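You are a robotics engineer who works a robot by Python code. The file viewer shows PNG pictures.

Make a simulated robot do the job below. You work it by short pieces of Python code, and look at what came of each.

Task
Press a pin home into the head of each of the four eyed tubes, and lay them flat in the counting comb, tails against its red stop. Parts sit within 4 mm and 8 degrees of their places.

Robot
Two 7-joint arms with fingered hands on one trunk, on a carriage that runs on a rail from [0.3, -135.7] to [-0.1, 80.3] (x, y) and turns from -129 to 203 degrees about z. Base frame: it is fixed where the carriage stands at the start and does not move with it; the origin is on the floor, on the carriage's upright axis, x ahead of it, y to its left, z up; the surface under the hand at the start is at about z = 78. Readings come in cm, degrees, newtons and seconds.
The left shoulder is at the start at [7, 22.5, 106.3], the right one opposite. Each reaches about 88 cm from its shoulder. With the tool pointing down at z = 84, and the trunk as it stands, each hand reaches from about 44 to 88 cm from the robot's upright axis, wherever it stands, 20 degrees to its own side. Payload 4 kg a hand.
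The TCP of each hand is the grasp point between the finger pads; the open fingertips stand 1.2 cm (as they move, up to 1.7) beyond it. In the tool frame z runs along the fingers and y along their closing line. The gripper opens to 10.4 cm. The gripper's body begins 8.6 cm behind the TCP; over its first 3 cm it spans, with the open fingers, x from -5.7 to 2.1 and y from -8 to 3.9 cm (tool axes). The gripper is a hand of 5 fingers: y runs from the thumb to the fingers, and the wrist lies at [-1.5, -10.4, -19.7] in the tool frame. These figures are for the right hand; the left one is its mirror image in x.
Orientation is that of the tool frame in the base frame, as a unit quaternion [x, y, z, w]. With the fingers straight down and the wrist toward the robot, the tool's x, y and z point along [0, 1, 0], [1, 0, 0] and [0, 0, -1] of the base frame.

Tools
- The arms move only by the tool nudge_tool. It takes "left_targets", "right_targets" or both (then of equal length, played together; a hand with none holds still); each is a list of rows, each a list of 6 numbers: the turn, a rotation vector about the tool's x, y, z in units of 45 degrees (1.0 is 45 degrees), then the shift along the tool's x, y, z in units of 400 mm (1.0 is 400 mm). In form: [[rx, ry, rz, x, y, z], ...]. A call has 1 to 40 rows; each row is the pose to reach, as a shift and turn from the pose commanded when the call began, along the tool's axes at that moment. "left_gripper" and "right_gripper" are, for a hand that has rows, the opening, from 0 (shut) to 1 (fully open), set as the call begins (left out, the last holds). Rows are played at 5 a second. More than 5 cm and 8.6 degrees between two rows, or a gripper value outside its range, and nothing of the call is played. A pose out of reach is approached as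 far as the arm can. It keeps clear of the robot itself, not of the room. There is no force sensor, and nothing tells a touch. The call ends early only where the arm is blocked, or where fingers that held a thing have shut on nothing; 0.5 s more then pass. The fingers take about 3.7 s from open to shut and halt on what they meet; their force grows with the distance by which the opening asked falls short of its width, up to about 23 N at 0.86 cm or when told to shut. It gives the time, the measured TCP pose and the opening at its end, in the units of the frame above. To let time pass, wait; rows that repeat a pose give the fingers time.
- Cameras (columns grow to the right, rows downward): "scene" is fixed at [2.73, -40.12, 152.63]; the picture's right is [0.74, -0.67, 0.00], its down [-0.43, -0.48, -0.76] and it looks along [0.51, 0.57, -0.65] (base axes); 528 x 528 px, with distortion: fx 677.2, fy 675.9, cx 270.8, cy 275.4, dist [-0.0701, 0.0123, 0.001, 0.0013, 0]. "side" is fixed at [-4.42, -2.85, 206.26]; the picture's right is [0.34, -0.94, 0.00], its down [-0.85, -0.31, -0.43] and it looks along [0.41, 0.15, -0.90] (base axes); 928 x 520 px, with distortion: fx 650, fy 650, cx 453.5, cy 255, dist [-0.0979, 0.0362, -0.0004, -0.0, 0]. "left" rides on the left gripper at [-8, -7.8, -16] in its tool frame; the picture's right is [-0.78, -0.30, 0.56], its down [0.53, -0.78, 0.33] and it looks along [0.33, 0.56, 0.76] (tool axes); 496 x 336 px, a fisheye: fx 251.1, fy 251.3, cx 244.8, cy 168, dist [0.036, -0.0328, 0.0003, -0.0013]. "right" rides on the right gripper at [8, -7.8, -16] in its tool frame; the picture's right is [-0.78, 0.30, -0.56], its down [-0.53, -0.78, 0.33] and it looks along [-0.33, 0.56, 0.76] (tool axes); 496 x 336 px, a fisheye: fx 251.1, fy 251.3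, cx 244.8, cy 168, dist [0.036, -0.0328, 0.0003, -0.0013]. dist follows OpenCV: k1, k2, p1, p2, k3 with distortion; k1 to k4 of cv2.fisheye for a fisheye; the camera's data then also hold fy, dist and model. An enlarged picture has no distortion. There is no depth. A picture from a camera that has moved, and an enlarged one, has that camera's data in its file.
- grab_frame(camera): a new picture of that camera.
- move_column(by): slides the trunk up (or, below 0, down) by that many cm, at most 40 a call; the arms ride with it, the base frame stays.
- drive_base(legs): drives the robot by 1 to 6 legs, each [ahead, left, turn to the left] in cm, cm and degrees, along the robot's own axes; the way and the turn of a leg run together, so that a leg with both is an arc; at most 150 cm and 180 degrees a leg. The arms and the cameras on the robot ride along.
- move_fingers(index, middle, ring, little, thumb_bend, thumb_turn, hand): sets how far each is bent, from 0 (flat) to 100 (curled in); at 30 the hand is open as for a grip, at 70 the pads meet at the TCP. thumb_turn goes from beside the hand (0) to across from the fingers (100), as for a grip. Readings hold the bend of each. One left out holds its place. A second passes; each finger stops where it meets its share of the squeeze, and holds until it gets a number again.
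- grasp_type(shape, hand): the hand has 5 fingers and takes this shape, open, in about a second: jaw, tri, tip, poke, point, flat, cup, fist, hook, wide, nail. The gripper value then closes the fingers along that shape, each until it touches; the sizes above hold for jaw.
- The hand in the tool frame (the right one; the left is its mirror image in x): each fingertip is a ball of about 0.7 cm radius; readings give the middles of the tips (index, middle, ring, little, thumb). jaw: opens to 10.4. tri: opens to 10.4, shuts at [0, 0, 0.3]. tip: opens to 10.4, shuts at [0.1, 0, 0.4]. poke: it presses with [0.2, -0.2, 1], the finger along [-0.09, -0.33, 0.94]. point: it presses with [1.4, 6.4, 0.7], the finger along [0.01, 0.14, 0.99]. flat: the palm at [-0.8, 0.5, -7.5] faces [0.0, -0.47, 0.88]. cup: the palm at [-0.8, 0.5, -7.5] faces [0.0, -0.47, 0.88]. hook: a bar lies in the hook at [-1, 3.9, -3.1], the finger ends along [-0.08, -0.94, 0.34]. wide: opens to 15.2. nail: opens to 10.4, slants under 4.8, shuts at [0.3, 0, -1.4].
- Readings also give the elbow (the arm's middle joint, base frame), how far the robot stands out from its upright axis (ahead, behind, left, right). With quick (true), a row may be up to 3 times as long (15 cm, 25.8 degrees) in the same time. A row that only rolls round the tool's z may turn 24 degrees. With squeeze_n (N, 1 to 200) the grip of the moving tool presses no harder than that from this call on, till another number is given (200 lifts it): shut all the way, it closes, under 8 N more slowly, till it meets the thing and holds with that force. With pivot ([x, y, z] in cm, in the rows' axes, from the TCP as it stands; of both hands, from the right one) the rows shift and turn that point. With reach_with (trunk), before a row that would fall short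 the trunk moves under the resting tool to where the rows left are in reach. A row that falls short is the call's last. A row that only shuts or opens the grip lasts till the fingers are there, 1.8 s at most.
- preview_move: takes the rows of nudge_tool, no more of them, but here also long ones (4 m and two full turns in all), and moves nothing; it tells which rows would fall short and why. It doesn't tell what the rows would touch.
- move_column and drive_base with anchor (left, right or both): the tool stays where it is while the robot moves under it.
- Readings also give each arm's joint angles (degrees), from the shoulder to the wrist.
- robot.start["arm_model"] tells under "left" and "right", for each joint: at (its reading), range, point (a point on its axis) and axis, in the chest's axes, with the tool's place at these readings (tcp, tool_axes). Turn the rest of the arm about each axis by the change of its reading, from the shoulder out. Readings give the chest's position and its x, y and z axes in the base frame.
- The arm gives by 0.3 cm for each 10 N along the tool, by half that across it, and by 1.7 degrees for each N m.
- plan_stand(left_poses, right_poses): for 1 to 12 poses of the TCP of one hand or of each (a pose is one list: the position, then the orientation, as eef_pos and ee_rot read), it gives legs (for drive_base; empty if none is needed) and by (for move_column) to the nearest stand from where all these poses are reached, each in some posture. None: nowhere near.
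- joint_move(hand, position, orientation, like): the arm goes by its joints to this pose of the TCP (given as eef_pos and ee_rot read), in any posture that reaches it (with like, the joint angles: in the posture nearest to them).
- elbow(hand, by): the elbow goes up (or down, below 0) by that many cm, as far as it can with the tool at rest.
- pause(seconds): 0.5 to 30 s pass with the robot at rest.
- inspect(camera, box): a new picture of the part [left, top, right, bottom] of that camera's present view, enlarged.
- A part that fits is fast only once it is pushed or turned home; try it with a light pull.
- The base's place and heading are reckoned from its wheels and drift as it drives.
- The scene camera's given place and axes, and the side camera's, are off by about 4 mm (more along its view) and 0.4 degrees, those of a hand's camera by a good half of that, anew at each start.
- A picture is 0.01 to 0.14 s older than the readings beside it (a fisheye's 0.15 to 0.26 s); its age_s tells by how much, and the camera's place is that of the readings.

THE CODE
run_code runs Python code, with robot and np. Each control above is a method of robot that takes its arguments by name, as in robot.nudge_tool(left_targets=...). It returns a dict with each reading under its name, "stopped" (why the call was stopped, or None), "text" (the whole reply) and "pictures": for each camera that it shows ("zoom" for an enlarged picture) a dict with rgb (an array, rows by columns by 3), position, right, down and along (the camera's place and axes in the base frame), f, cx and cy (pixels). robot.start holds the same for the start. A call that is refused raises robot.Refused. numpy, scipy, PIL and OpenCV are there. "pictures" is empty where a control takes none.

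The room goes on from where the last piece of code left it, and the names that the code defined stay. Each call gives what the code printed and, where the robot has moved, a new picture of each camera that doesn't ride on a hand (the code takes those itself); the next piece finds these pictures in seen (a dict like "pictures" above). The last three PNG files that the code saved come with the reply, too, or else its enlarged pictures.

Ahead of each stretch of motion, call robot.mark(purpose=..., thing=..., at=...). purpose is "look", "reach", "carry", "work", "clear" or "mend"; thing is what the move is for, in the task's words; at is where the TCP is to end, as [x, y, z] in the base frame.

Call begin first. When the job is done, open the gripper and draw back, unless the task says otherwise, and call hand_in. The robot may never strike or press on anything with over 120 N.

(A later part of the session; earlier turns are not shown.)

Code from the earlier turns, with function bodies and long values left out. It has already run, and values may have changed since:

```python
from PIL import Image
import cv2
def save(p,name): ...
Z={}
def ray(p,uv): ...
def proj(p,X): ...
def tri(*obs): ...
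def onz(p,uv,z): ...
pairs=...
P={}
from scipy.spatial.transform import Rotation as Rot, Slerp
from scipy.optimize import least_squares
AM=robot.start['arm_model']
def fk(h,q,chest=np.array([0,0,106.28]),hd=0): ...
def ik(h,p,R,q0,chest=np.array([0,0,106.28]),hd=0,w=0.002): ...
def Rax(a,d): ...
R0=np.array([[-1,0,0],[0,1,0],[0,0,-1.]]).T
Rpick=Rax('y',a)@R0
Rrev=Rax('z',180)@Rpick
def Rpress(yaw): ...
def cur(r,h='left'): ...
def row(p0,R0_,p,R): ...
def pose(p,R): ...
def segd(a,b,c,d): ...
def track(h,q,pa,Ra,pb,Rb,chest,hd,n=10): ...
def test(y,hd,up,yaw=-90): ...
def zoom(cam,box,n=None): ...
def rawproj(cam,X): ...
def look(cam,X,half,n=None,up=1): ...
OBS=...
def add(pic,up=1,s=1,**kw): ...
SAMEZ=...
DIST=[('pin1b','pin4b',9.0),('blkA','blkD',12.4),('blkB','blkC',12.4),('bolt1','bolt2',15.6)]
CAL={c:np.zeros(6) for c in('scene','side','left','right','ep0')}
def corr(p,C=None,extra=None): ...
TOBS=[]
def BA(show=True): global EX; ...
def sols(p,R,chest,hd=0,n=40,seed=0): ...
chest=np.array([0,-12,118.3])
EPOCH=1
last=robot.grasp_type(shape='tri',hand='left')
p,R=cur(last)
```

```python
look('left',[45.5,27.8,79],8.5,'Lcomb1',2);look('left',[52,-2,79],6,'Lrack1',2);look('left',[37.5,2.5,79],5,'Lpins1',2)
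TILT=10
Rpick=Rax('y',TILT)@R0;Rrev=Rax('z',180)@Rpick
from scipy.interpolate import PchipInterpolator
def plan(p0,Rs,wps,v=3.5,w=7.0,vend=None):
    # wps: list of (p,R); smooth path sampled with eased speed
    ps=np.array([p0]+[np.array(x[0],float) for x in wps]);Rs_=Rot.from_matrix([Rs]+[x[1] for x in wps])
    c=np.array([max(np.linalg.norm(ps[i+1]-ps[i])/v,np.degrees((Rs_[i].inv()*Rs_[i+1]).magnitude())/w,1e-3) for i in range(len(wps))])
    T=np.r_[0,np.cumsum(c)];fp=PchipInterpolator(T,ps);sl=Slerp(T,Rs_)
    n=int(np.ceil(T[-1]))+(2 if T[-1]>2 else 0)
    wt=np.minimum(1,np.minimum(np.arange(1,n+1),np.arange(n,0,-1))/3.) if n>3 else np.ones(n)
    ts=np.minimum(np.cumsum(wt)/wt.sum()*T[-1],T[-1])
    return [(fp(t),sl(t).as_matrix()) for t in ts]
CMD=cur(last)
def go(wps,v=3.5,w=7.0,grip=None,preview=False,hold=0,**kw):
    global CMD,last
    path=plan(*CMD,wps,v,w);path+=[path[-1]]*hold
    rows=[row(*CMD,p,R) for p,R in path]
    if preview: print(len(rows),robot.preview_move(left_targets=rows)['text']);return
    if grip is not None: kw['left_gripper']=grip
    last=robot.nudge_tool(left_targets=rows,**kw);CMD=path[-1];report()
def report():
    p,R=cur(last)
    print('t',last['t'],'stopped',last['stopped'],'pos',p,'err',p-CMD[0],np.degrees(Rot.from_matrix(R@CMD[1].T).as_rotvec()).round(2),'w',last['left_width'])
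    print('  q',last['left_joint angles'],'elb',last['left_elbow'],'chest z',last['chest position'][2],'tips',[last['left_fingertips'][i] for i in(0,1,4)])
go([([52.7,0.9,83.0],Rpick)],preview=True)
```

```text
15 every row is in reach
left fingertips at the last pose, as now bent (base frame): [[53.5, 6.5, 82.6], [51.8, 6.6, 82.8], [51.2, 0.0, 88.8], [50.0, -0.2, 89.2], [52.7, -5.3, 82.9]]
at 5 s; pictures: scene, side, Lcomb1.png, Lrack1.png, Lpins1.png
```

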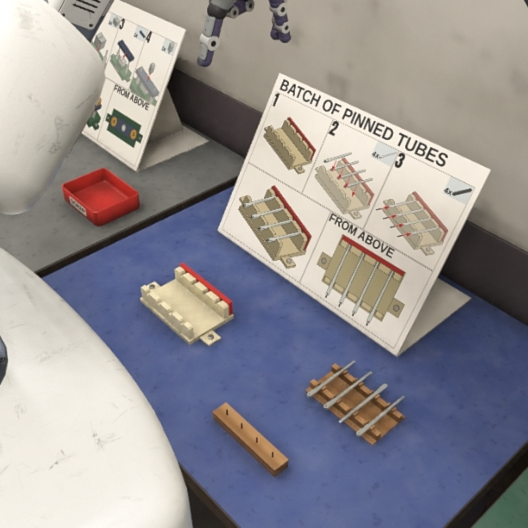

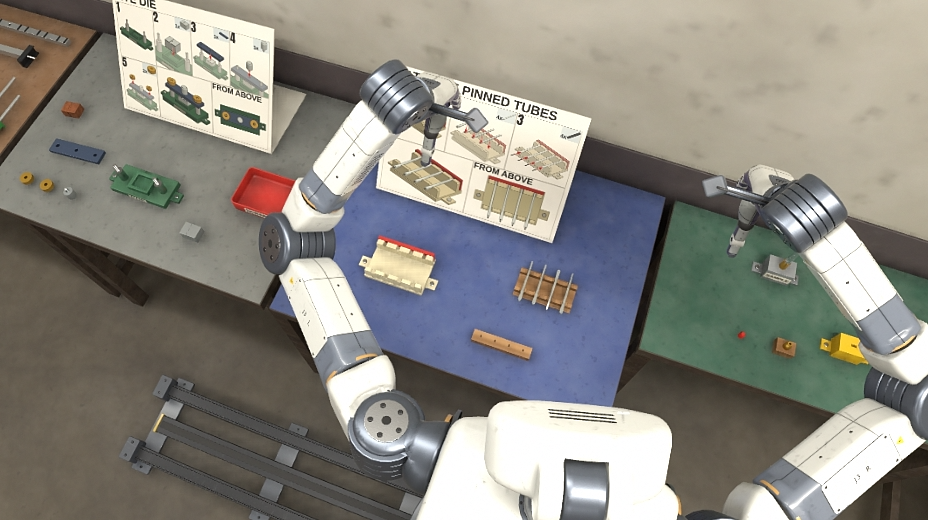

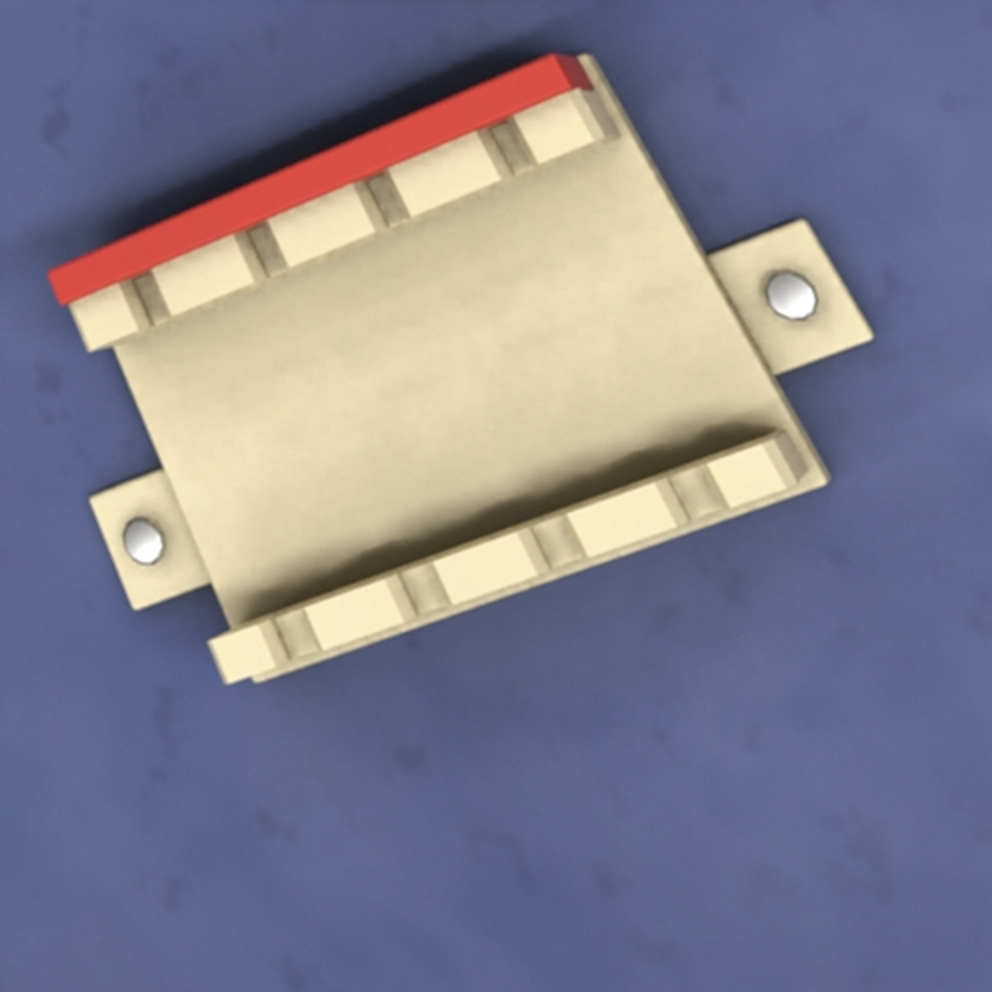

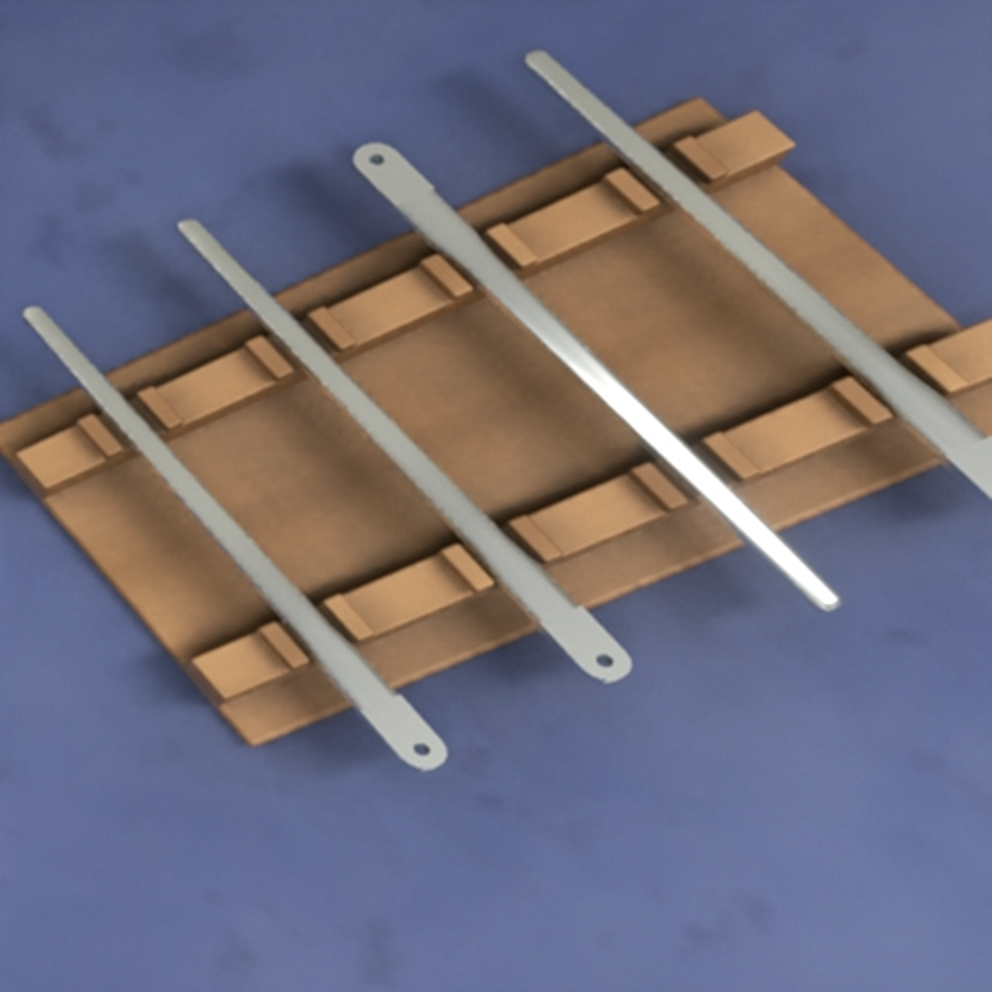

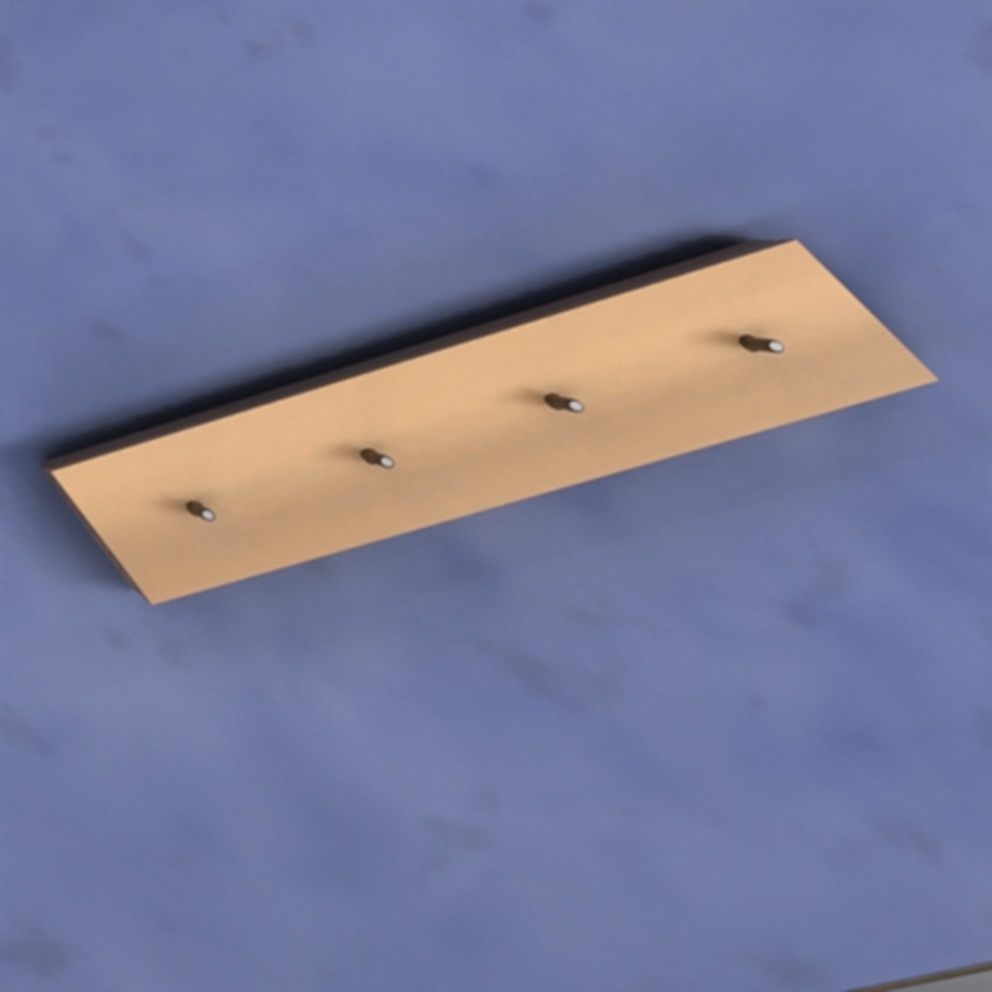

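```python
add('Lcomb1',2,1,bolt1=(143,541),bolt2=(791,295),earA=(806,218),earB=(874,338),earC=(135,611));add('Lcomb1',2,1.5,redC=(555,53),redD=(573,90),redA=(47,273),redB=(61,305),baseA=(829,482))
add('Lrack1',2,.7,eye1=(422,749.5),eye2=(605,660.5),eye3=(376.5,160));add('Lrack1',2,2,rackB=(255,746))
add('Lpins1',2,.7,blkA=(51,471),blkB=(153,605),blkC=(939,380),blkD=(797,239),pin1t=(207.5,514.5),pin2t=(386.5,461.5),pin3t=(575.5,405.5),pin4t=(775.5,346.5))
BA(False);print(P['eye1'],P['pin1t'])
robot.mark(purpose='reach',thing='first eyed tube',at=[52.5,0.9,79.7])
go([([52.5,0.9,83.0],Rpick)],v=3.2,grip=0.165)
p,R=cur(last)
look('left',[52.5,-2,79.5],7,'L1a',2);look('scene',[52,0,82],6,'S1a');look('left',p+R@np.array([0,0,0.3]),3,'L1b',2)
```

```text
rms 0.2699455033526787 []
scene [ 0.086 -0.043  0.41  -0.116  0.269 -0.137] [0.197 0.2   0.204 0.124 0.118 0.127]
side [ 0.043  0.029 -0.046 -0.105  0.139 -0.107] [0.233 0.253 0.207 0.12  0.114 0.12 ]
left [ 0.109 -0.048 -0.436 -0.055  0.08   0.051] [0.14  0.139 0.197 0.136 0.13  0.123]
right [-0.162 -0.098  0.02   0.061 -0.055  0.083] [0.15  0.145 0.179 0.148 0.138 0.139]
ep0 [ 0.026 -0.062  0.002  0.    -0.    -0.013] [0.091 0.122 0.047 0.01  0.01  0.11 ]
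[47.688  0.828 79.694] [37.179  5.819 80.492]
t 8.5 stopped None pos [52.51  0.63 82.95] err [ 0.01 -0.27 -0.05] [-0.23 -0.02  0.02] w 1.72
  q [85.7, 13.2, -111.2, 78.1, 83.1, -104.7, 152.8] elb [40.41, 16.24, 115.19] chest z 118.22 tips [[-0.84, 1.52, 0.42], [0.81, 1.51, 0.44], [-0.02, -1.72, 0.35]]
at 8 s; pictures: scene, side, L1a.png, S1a.png, L1b.png
```

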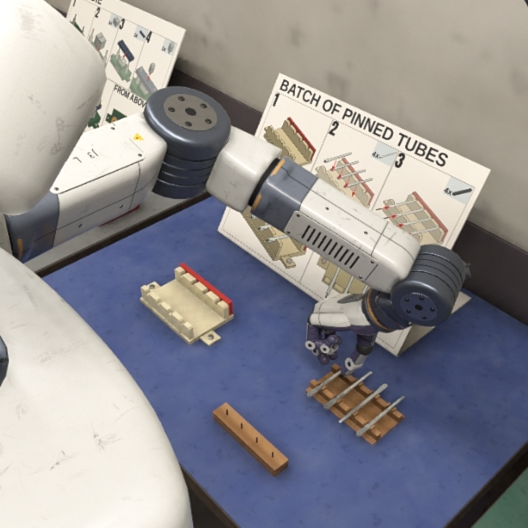

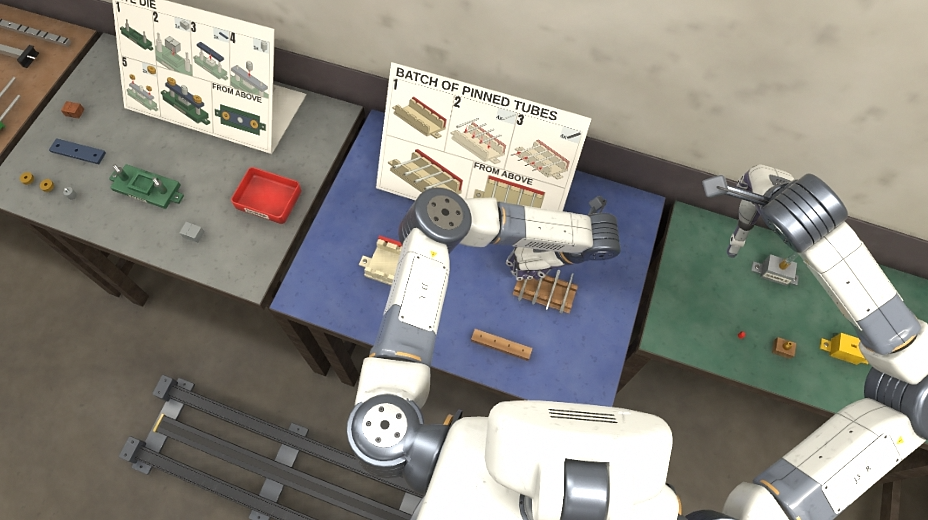

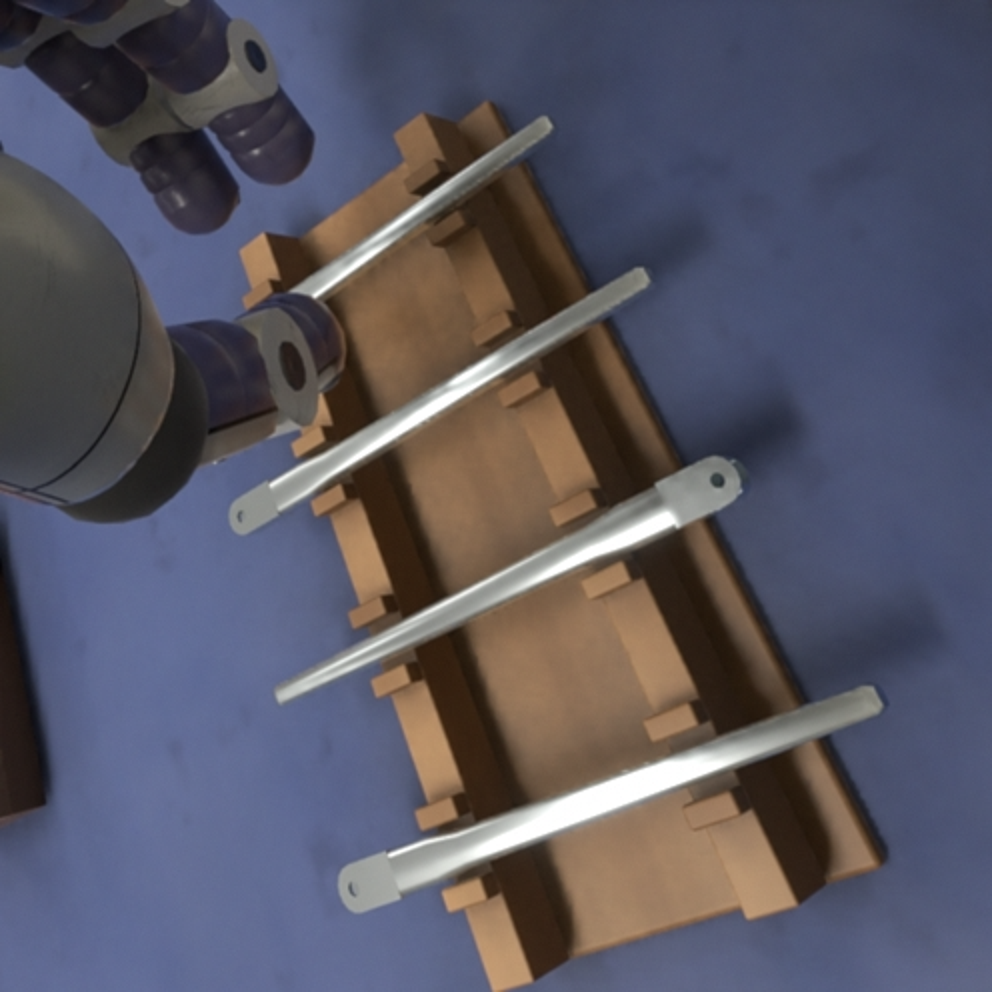

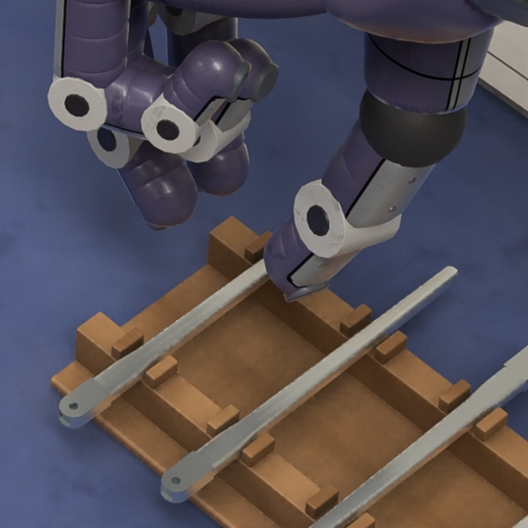

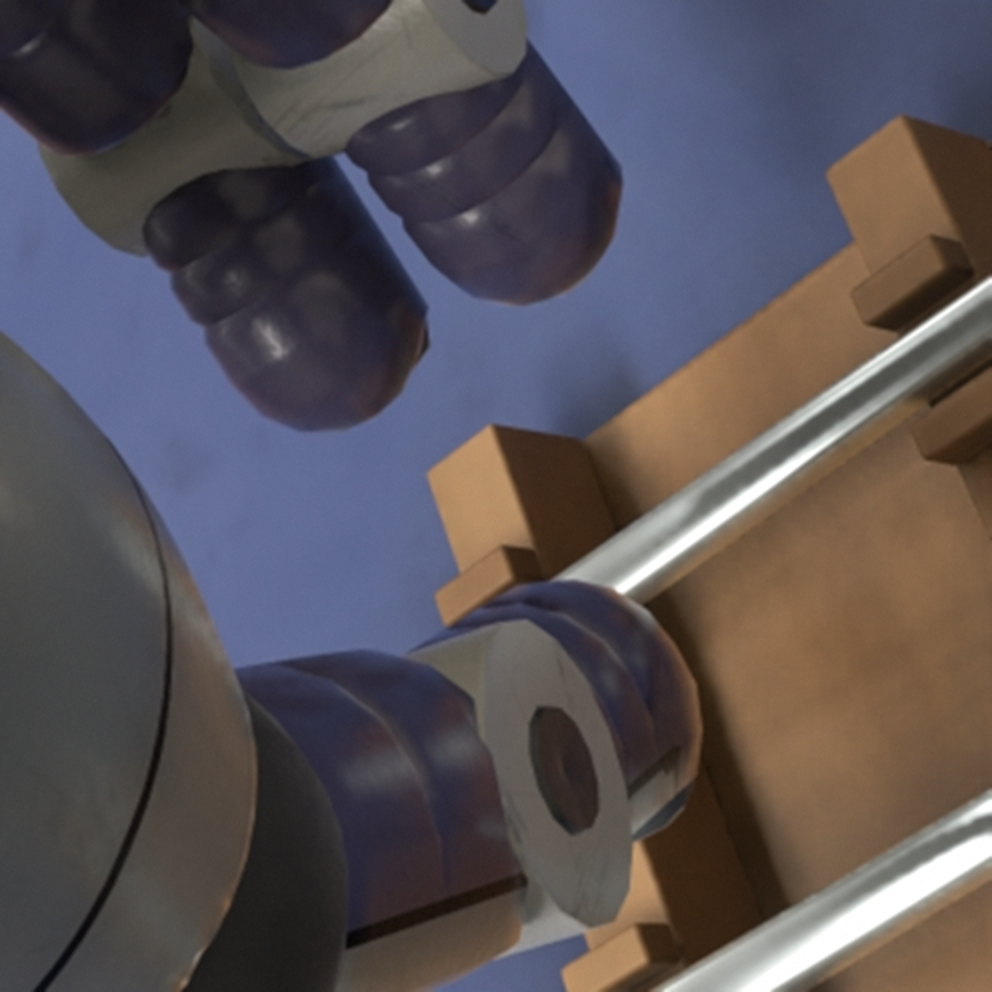

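```python
add('L1a',2,1,eye2=(240,515.5),eye3=(717,480),eye4=(352.5,888.5),railA=(422,112),railB=(393,135),railC=(266,232),railD=(239,252),railE=(798,904),railF=(748,920))
add('tubes',1,1.5,railA=(167,88),railB=(149,100),railC=(66,161),railD=(47,174),railE=(490,337),railF=(473,349))
add('Rrack',2,1,railA=(363,169),railB=(330,207),railC=(157,392),railD=(120,434))
add('Lrack1',2,1,railE=(755,110),railF=(796,144),railA=(16,454),railB=(46,487),railC=(191,660),railD=(226,698))
tips=np.array(last['left_fingertips'])
TOBS+=[(tips[0],'L1b',(256,98.5),5),(tips[1],'L1b',(159,161),5),(tips[4],'L1b',(287,356),5),(tips[1],'S1a',(165,197),3),(tips[0],'S1a',(220,168),3),(tips[4],'S1a',(296,264),3)]
BA()
def overlay(n,pts=[],circ=[],lines=[],up=2,out=None):
    c=corr(Z[n]);im=cv2.resize(Z[n]['rgb'],None,fx=up,fy=up,interpolation=cv2.INTER_CUBIC)
    px=lambda X:tuple(int(round(v*16)) for v in (proj(c,X)+.5)*up-.5)
    for X in pts: cv2.circle(im,px(X),32,(255,0,0),-1,cv2.LINE_AA,4)
    for X,r in circ: cv2.circle(im,px(X),int(16*up*r*c['f']/((X-c['position'])@c['along'])),(0,255,0),1,cv2.LINE_AA,4)
    for A,B in lines: cv2.line(im,px(A),px(B),(255,0,255),1,cv2.LINE_AA,4)
    Image.fromarray(im).save((out or n+'_o')+'.png')
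cs=[(p+R@tips[i],.7) for i in range(5)]
overlay('L1b',circ=cs);overlay('S1a',circ=cs,pts=[P['eye1'],P['eye2']])
```

```text
rms 0.33917221972187805 []
scene [-0.014 -0.029  0.357 -0.107  0.261 -0.189] [0.17  0.18  0.12  0.106 0.102 0.114]
side [ 0.095  0.063 -0.096 -0.124  0.096 -0.131] [0.229 0.252 0.141 0.106 0.096 0.112]
left [ 0.332 -0.112 -0.641 -0.109 -0.078  0.171] [0.055 0.053 0.076 0.114 0.096 0.097]
right [-0.136 -0.018 -0.018  0.029 -0.073  0.032] [0.105 0.117 0.121 0.134 0.131 0.128]
ep0 [ 0.023  0.016  0.004  0.    -0.     0.007] [0.079 0.115 0.046 0.01  0.01  0.108]
baseA [41.875 20.706 78.692] [0.07 0.07 0.14]
baseB [41.842 33.861 78.692] [0.12 0.11 0.14]
blkA [38.25   7.521 79.584] [0.04 0.05 0.06]
blkB [35.847  7.509 79.582] [0.04 0.05 0.06]
blkC [35.866 -4.879 79.584] [0.05 0.05 0.06]
blkCb [35.895 -4.894 78.047] [0.09 0.08 0.2 ]
blkD [38.264 -4.877 79.584] [0.04 0.05 0.06]
bolt1 [45.021 35.115 78.688] [0.08 0.05 0.08]
bolt2 [45.022 19.511 78.688] [0.06 0.05 0.08]
earA [46.211 18.514 78.346] [0.06 0.05 0.09]
earB [43.854 18.529 78.345] [0.06 0.05 0.09]
earC [43.827 36.086 78.346] [0.08 0.07 0.09]
eye1 [47.553  0.836 79.794] [0.04 0.04 0.06]
eye2 [47.757 -2.16  79.794] [0.04 0.04 0.06]
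eye3 [56.509 -5.143 79.794] [0.04 0.04 0.06]
eye4 [47.761 -8.155 79.793] [0.05 0.04 0.06]
pin1b [37.031  5.807 79.584] [0.05 0.05 0.06]
pin1t [37.055  5.816 80.576] [0.04 0.05 0.06]
pin2b [37.034  2.803 79.585] [0.05 0.05 0.06]
pin2t [37.056  2.824 80.577] [0.04 0.05 0.06]
pin3b [37.035 -0.197 79.584] [0.05 0.05 0.06]
pin3t [37.06  -0.178 80.575] [0.04 0.05 0.06]
pin4b [37.041 -3.194 79.584] [0.05 0.05 0.06]
pin4t [37.066 -3.167 80.576] [0.04 0.05 0.06]
rackA [48.676 -9.931 78.279] [0.07 0.06 0.11]
rackB [48.645  2.58  78.28 ] [0.05 0.05 0.11]
railA [54.605  2.63  79.384] [0.04 0.04 0.07]
railB [53.841  2.615 79.392] [0.04 0.04 0.07]
railC [50.223  2.632 79.357] [0.04 0.04 0.07]
railD [49.448  2.606 79.406] [0.04 0.04 0.07]
railE [54.611 -9.93  79.328] [0.05 0.05 0.07]
railF [53.86  -9.937 79.383] [0.05 0.05 0.07]
redA [50.587 33.71  81.458] [0.09 0.08 0.11]
redB [49.866 33.684 81.458] [0.09 0.08 0.11]
redC [50.601 20.915 81.458] [0.06 0.06 0.11]
redD [49.858 20.931 81.458] [0.06 0.06 0.11]
tail1 [56.848  0.867 79.691] [0.16 0.1  0.26]
tail2 [57.062 -2.119 79.67 ] [0.16 0.09 0.26]
tail3 [47.286 -5.169 79.675] [0.14 0.09 0.25]
tail4 [57.001 -8.142 79.746] [0.17 0.09 0.26]
at 8 s; pictures: L1b_o.png, S1a_o.png
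```

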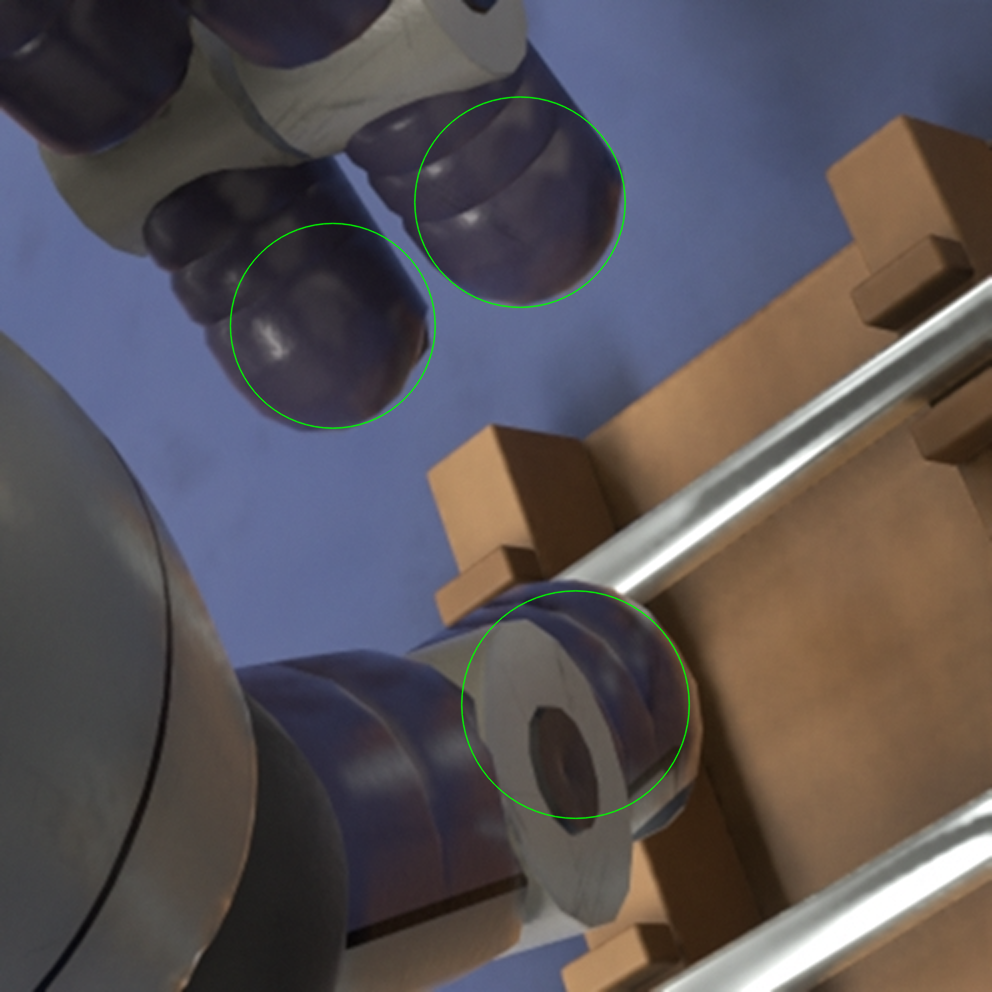

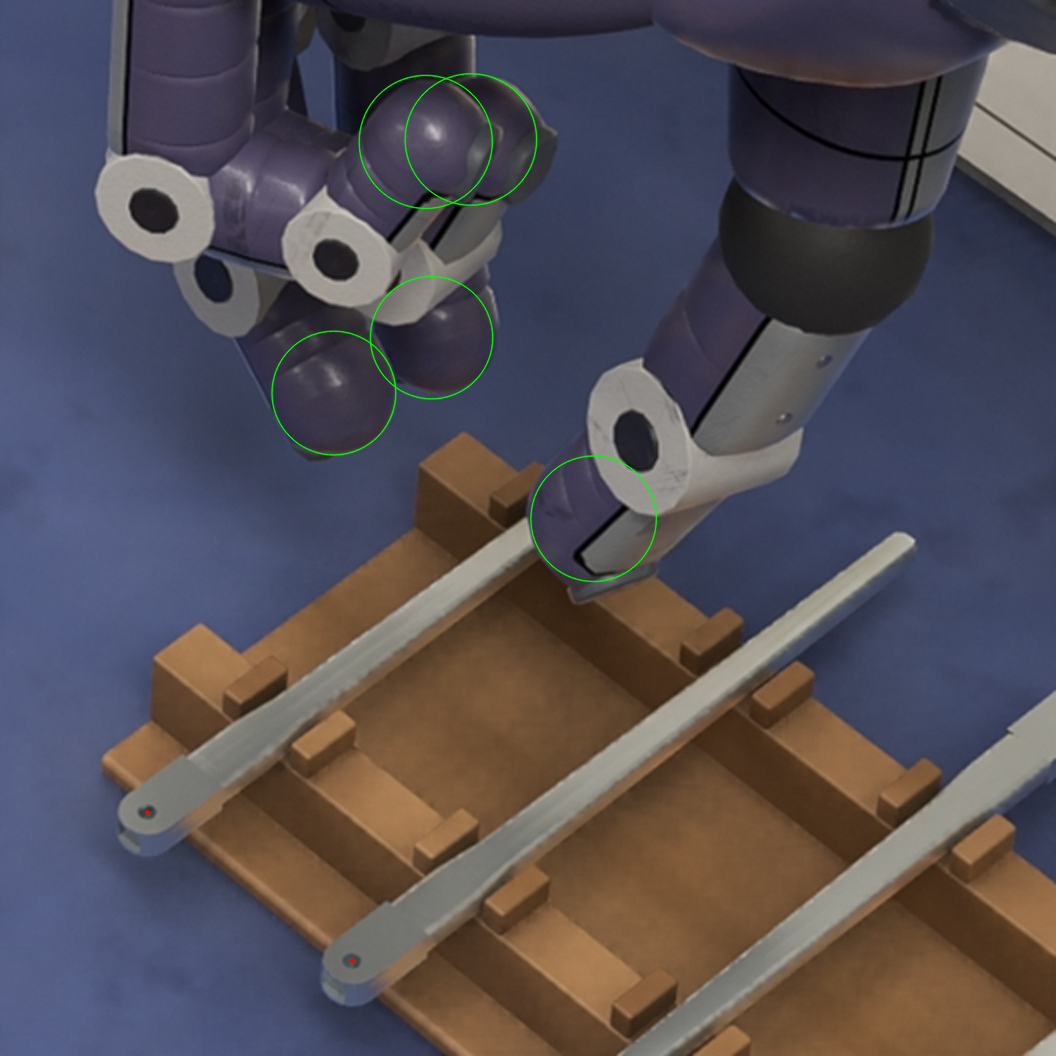

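```python
CMD=cur(last)
go([([52.2,0.88,81.3],Rpick),([52.2,0.88,79.88],Rpick)],v=0.8)
look('scene',[52,0,80.5],6,'S1c')
go([CMD],grip=0.0)
p,R=cur(last)
look('scene',[52,0,80.5],6,'S1d');look('left',p+R@np.array([-1,0,0.3]),3.5,'L1d',2)
```

```text
t 10.2 stopped None pos [52.05  0.85 80.05] err [-0.15 -0.03  0.17] [-0.01  0.21 -0.11] w 1.72
  q [83.5, 12.2, -113.5, 76.1, 82.3, -101.9, 152.7] elb [40.39, 15.96, 113.45] chest z 118.09 tips [[-0.84, 1.52, 0.42], [0.81, 1.51, 0.44], [-0.02, -1.72, 0.35]]
t 12.0 stopped None pos [52.04  0.86 80.06] err [-0.16 -0.02  0.18] [-0.01  0.21 -0.11] w 0.0
  q [83.5, 12.2, -113.5, 76.1, 82.3, -102.0, 152.6] elb [40.39, 15.96, 113.45] chest z 118.09 tips [[-1.08, 0.62, 0.42], [1.03, 0.67, 0.49], [-0.05, -0.82, 0.36]]
at 12 s; pictures: scene, side, S1c.png, S1d.png, L1d.png
```

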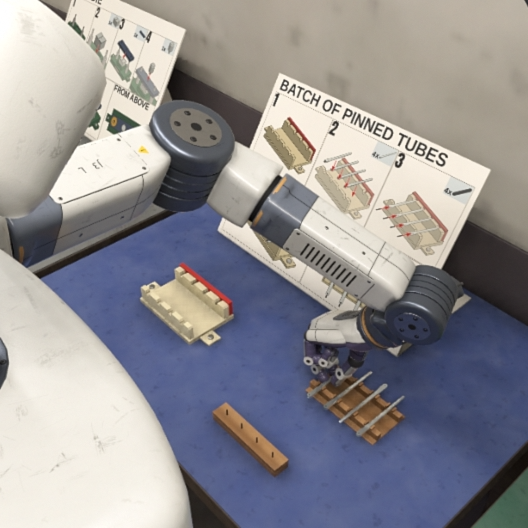

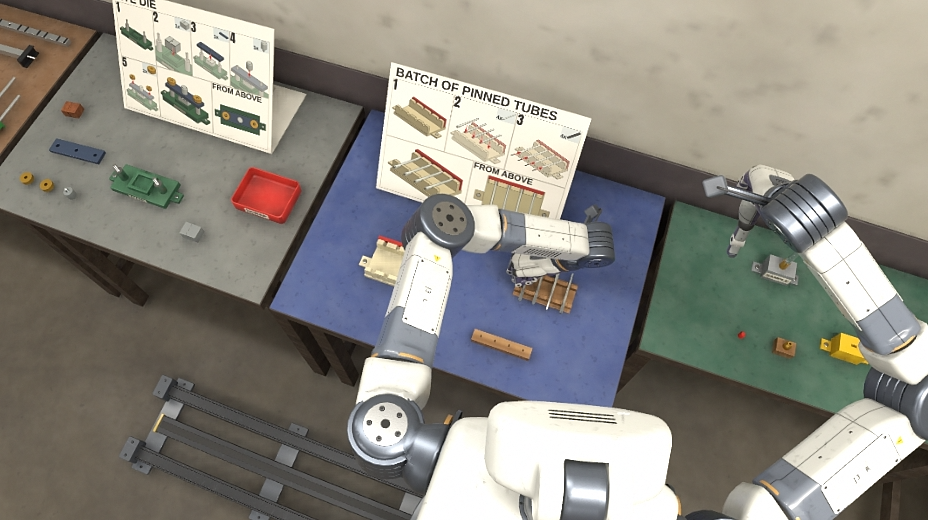

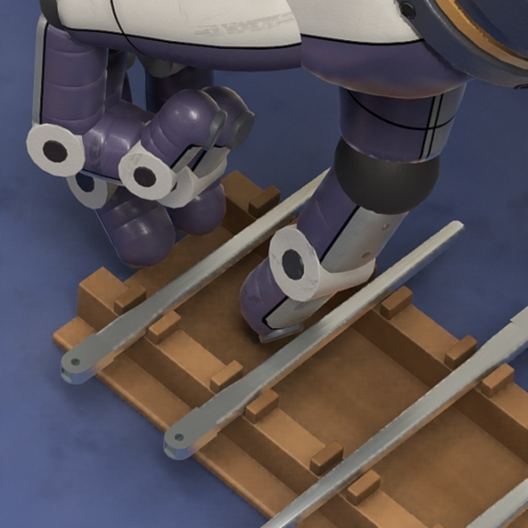

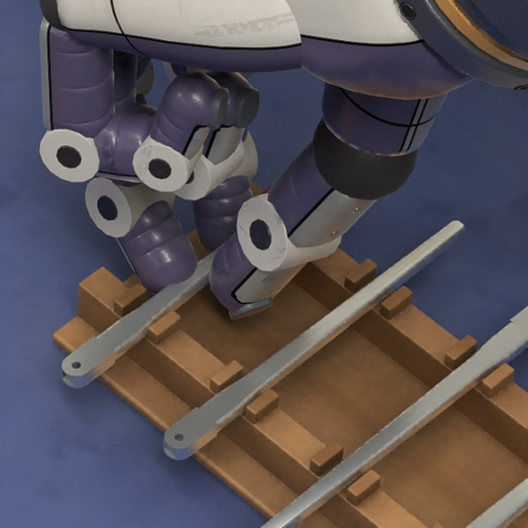

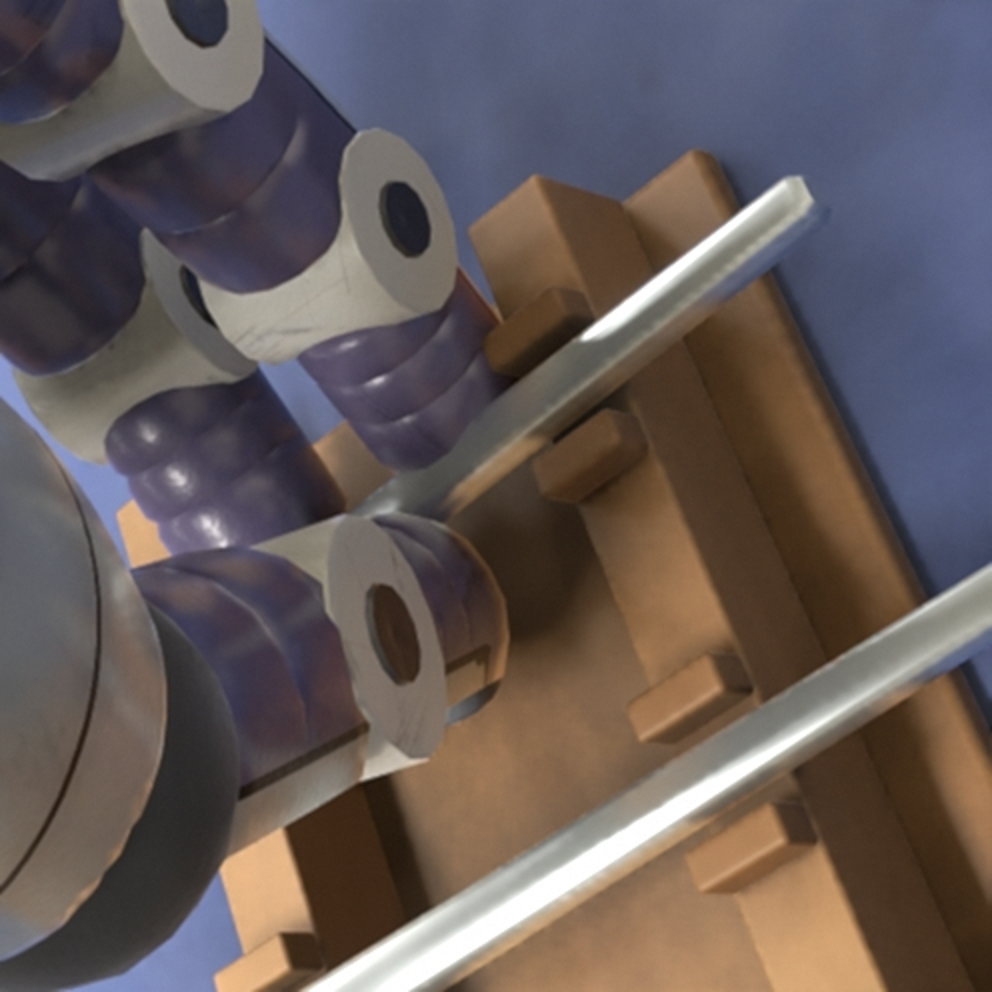

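```python
G1=cur(last)
robot.mark(purpose='carry',thing='first eyed tube',at=[37.1,7.1,86.0])
go([(CMD[0]+[0,0,3.5],Rpick)],v=0.9)
p,R=cur(last)
look('scene',[51,0.8,83],5.5,'S1e');look('left',p+R@np.array([-1,0,0.3]),3.5,'L1e',2);look('side',[50,0.8,83],4,'D1e')
head_t=G1[1].T@(np.array([47.23,0.82,79.58])-G1[0]);print(head_t)
Rp=Rpress(-95);pp=P['pin1t']+[0,0,1.2]-Rp@head_t;print(pp)
sl=Slerp([0,1],Rot.from_matrix([Rpick,Rp]))
go([([47,3,89.5],sl(.35).as_matrix()),([39,6.5,90],sl(.9).as_matrix()),(pp,Rp)],preview=True)
```

```text
t 13.7 stopped None pos [52.26  0.86 83.49] err [ 0.06 -0.02  0.11] [-0.01  0.21 -0.11] w 0.0
  q [86.6, 13.7, -111.4, 79.2, 83.9, -105.2, 152.9] elb [40.38, 16.76, 115.26] chest z 118.09 tips [[-0.55, 0.7, 0.39], [1.04, 0.46, 0.55], [-0.05, -0.82, 0.36]]
[ 4.649 -0.049  1.325]
[37.148  6.308 86.584]
20 left hand would fall short: row 16 (row 16: joint 7 at its end (1 is at the shoulder); short by 0.6 cm and 5.0 degrees; another posture of the arm reaches the last pose; with reach_with the robot looks for a place from which the rows are in reach)
left fingertips at the last pose, as now bent (base frame): [[37.8, 5.9, 87.2], [37.6, 6.1, 85.6], [37.4, 13.3, 85.4], [37.4, 14.1, 84.3], [36.3, 6.2, 86.7]]
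at 14 s; pictures: scene, side, S1e.png, L1e.png, D1e.png
```

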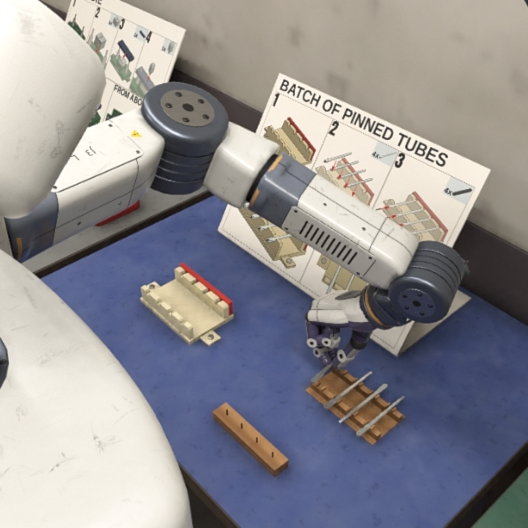

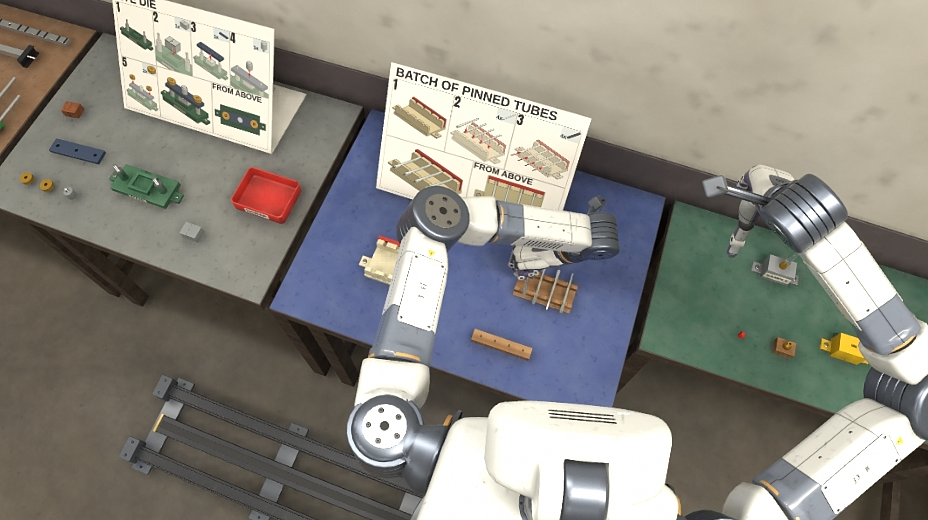

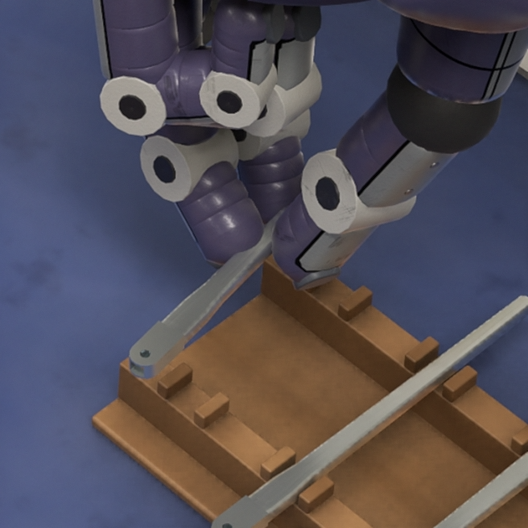

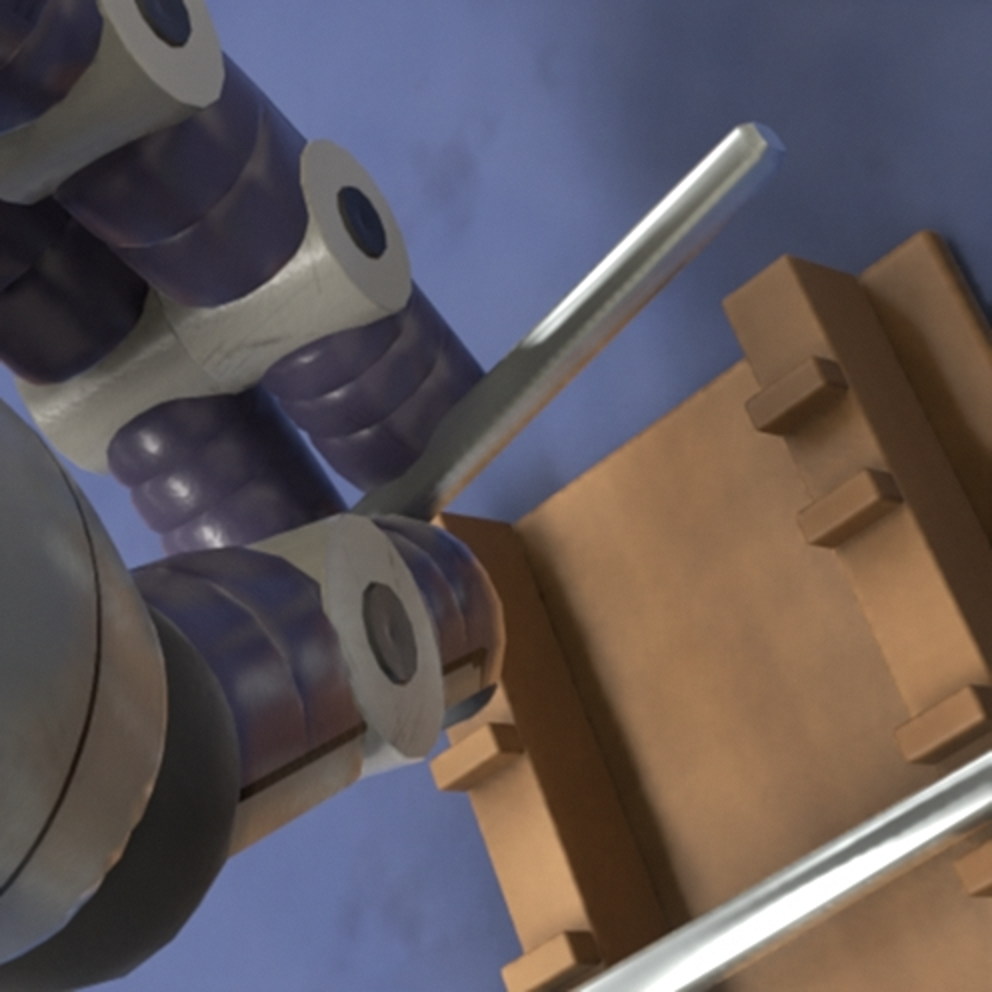

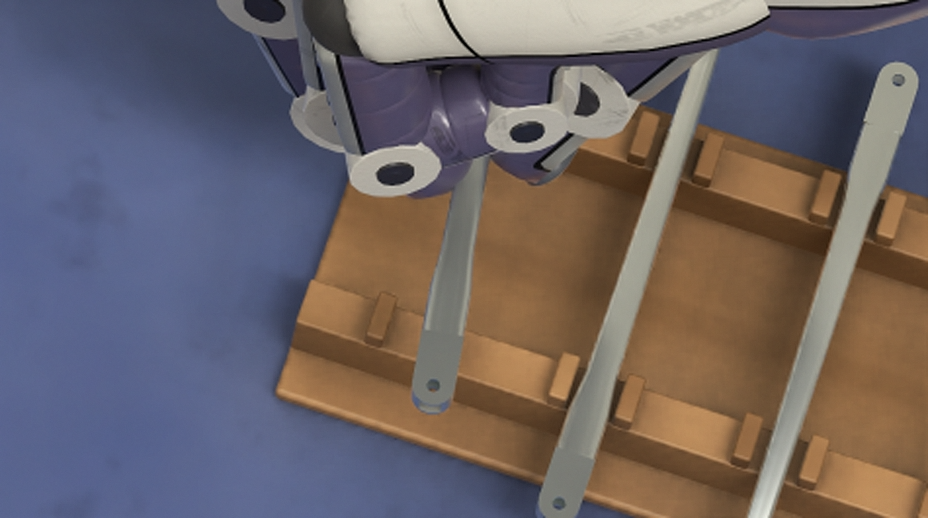

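```python
TL=9.62;TW=.32;TH=.22
EYE=(-.32,0,TH);TAIL=(-TL,0,0)
# tube frame: origin at the mouth, x toward the head, z = top normal
def fit_tube(H,Rt,pts,axis=[],prior=(.5,10,10,10),quiet=False):
    cp={o[1]:corr(Z[o[1]]) for o in pts};cp.update({o[0]:corr(Z[o[0]]) for o in axis})
    def un(x): return H+x[:3],Rt@Rot.from_rotvec(np.radians(x[3:])).as_matrix()
    def f(x):
        h,Rr=un(x);r=[(proj(cp[n],h+Rr@np.array(t))-uv)/s for t,n,uv,s in pts]
        for n,uv,s in axis:
            a,b=proj(cp[n],h),proj(cp[n],h-Rr[:,0]*5);d=(b-a)/np.linalg.norm(b-a);r.append([(d[0]*(uv[1]-a[1])-d[1]*(uv[0]-a[0]))/s])
        return np.concatenate(r+[x[:3]/prior[0],x[3:]/np.array(prior[1:])])
    s=least_squares(f,np.zeros(6));h,Rr=un(s.x)
    if not quiet: print('res',s.fun[:-6].round(1),'sd',np.sqrt(np.diag(np.linalg.inv(s.jac.T@s.jac))).round(2));print('mouth',h,'axis',Rr[:,0],'top',Rr[:,2],'tail',h-TL*Rr[:,0])
    return h,Rr
def tube_lines(h,Rr,pin=0):
    L=[];W=lambda t:h+Rr@np.array(t)
    for z in(TH,-TH):
        o=[(-1.2,TW,z)]+[(-.32+.32*np.cos(t),.32*np.sin(t),z) for t in np.linspace(np.pi/2,-np.pi/2,9)]+[(-1.2,-TW,z),(-1.2,TW,z)]
        L+=[(W(o[i]),W(o[i+1])) for i in range(len(o)-1)]
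    L.append((W((-1.2,0,0)),W(TAIL)))
    if pin: L.append((W((0,0,0)),W((pin,0,0))))
    return L
def h2(uv): return ((uv[0]+.5)/2-.5,(uv[1]+.5)/2-.5)
RT0=Rax('z',180)
H,RT=fit_tube(np.array([47.4,.3,83]),RT0,[(EYE,'S1e',(145.5,353.5),1),(EYE,'D1e',(433,385),1.5),(TAIL,'L1e',h2((766,146)),3),((-1.2,-TW,TH),'D1e',(424,329),2),((-1.2,TW,TH),'D1e',(463,337),2)],[('D1e',(464,210),2),('L1e',h2((470,450)),3),('S1e',(243,264),2)])
def inhand(H,RT):
    p,R=cur(last);ht,Rt=R.T@(H-p),R.T@RT;print('in hand: mouth',ht,'axis',Rt[:,0],'top',Rt[:,2]);return ht,Rt
HT,RTT=inhand(H,RT)
for n in['S1e','D1e','L1e']: overlay(n,lines=tube_lines(H,RT))
print('little PIP',R.T@(tri((corr(Z['S1e']),(132,107)),(corr(Z['D1e']),(395,174)))[0]-p))
```

```text
res [-0.9  0.3  0.3  0.1  0.7 -0.5 -0.4 -0.7  0.5  0.1 -0.9  0.8 -0. ] sd [0.03 0.03 0.05 5.96 0.89 0.49]
mouth [47.17   0.145 83.103] axis [-0.992 -0.125 -0.025] top [-0.016 -0.068  0.998] tail [56.711  1.352 83.341]
in hand: mouth [ 4.939 -0.725  1.283] axis [ 0.971 -0.127  0.2  ] top [ 0.193 -0.069 -0.979]
little PIP [ 5.033  0.681 -4.626]
at 14 s; pictures: S1e_o.png, D1e_o.png, L1e_o.png
```

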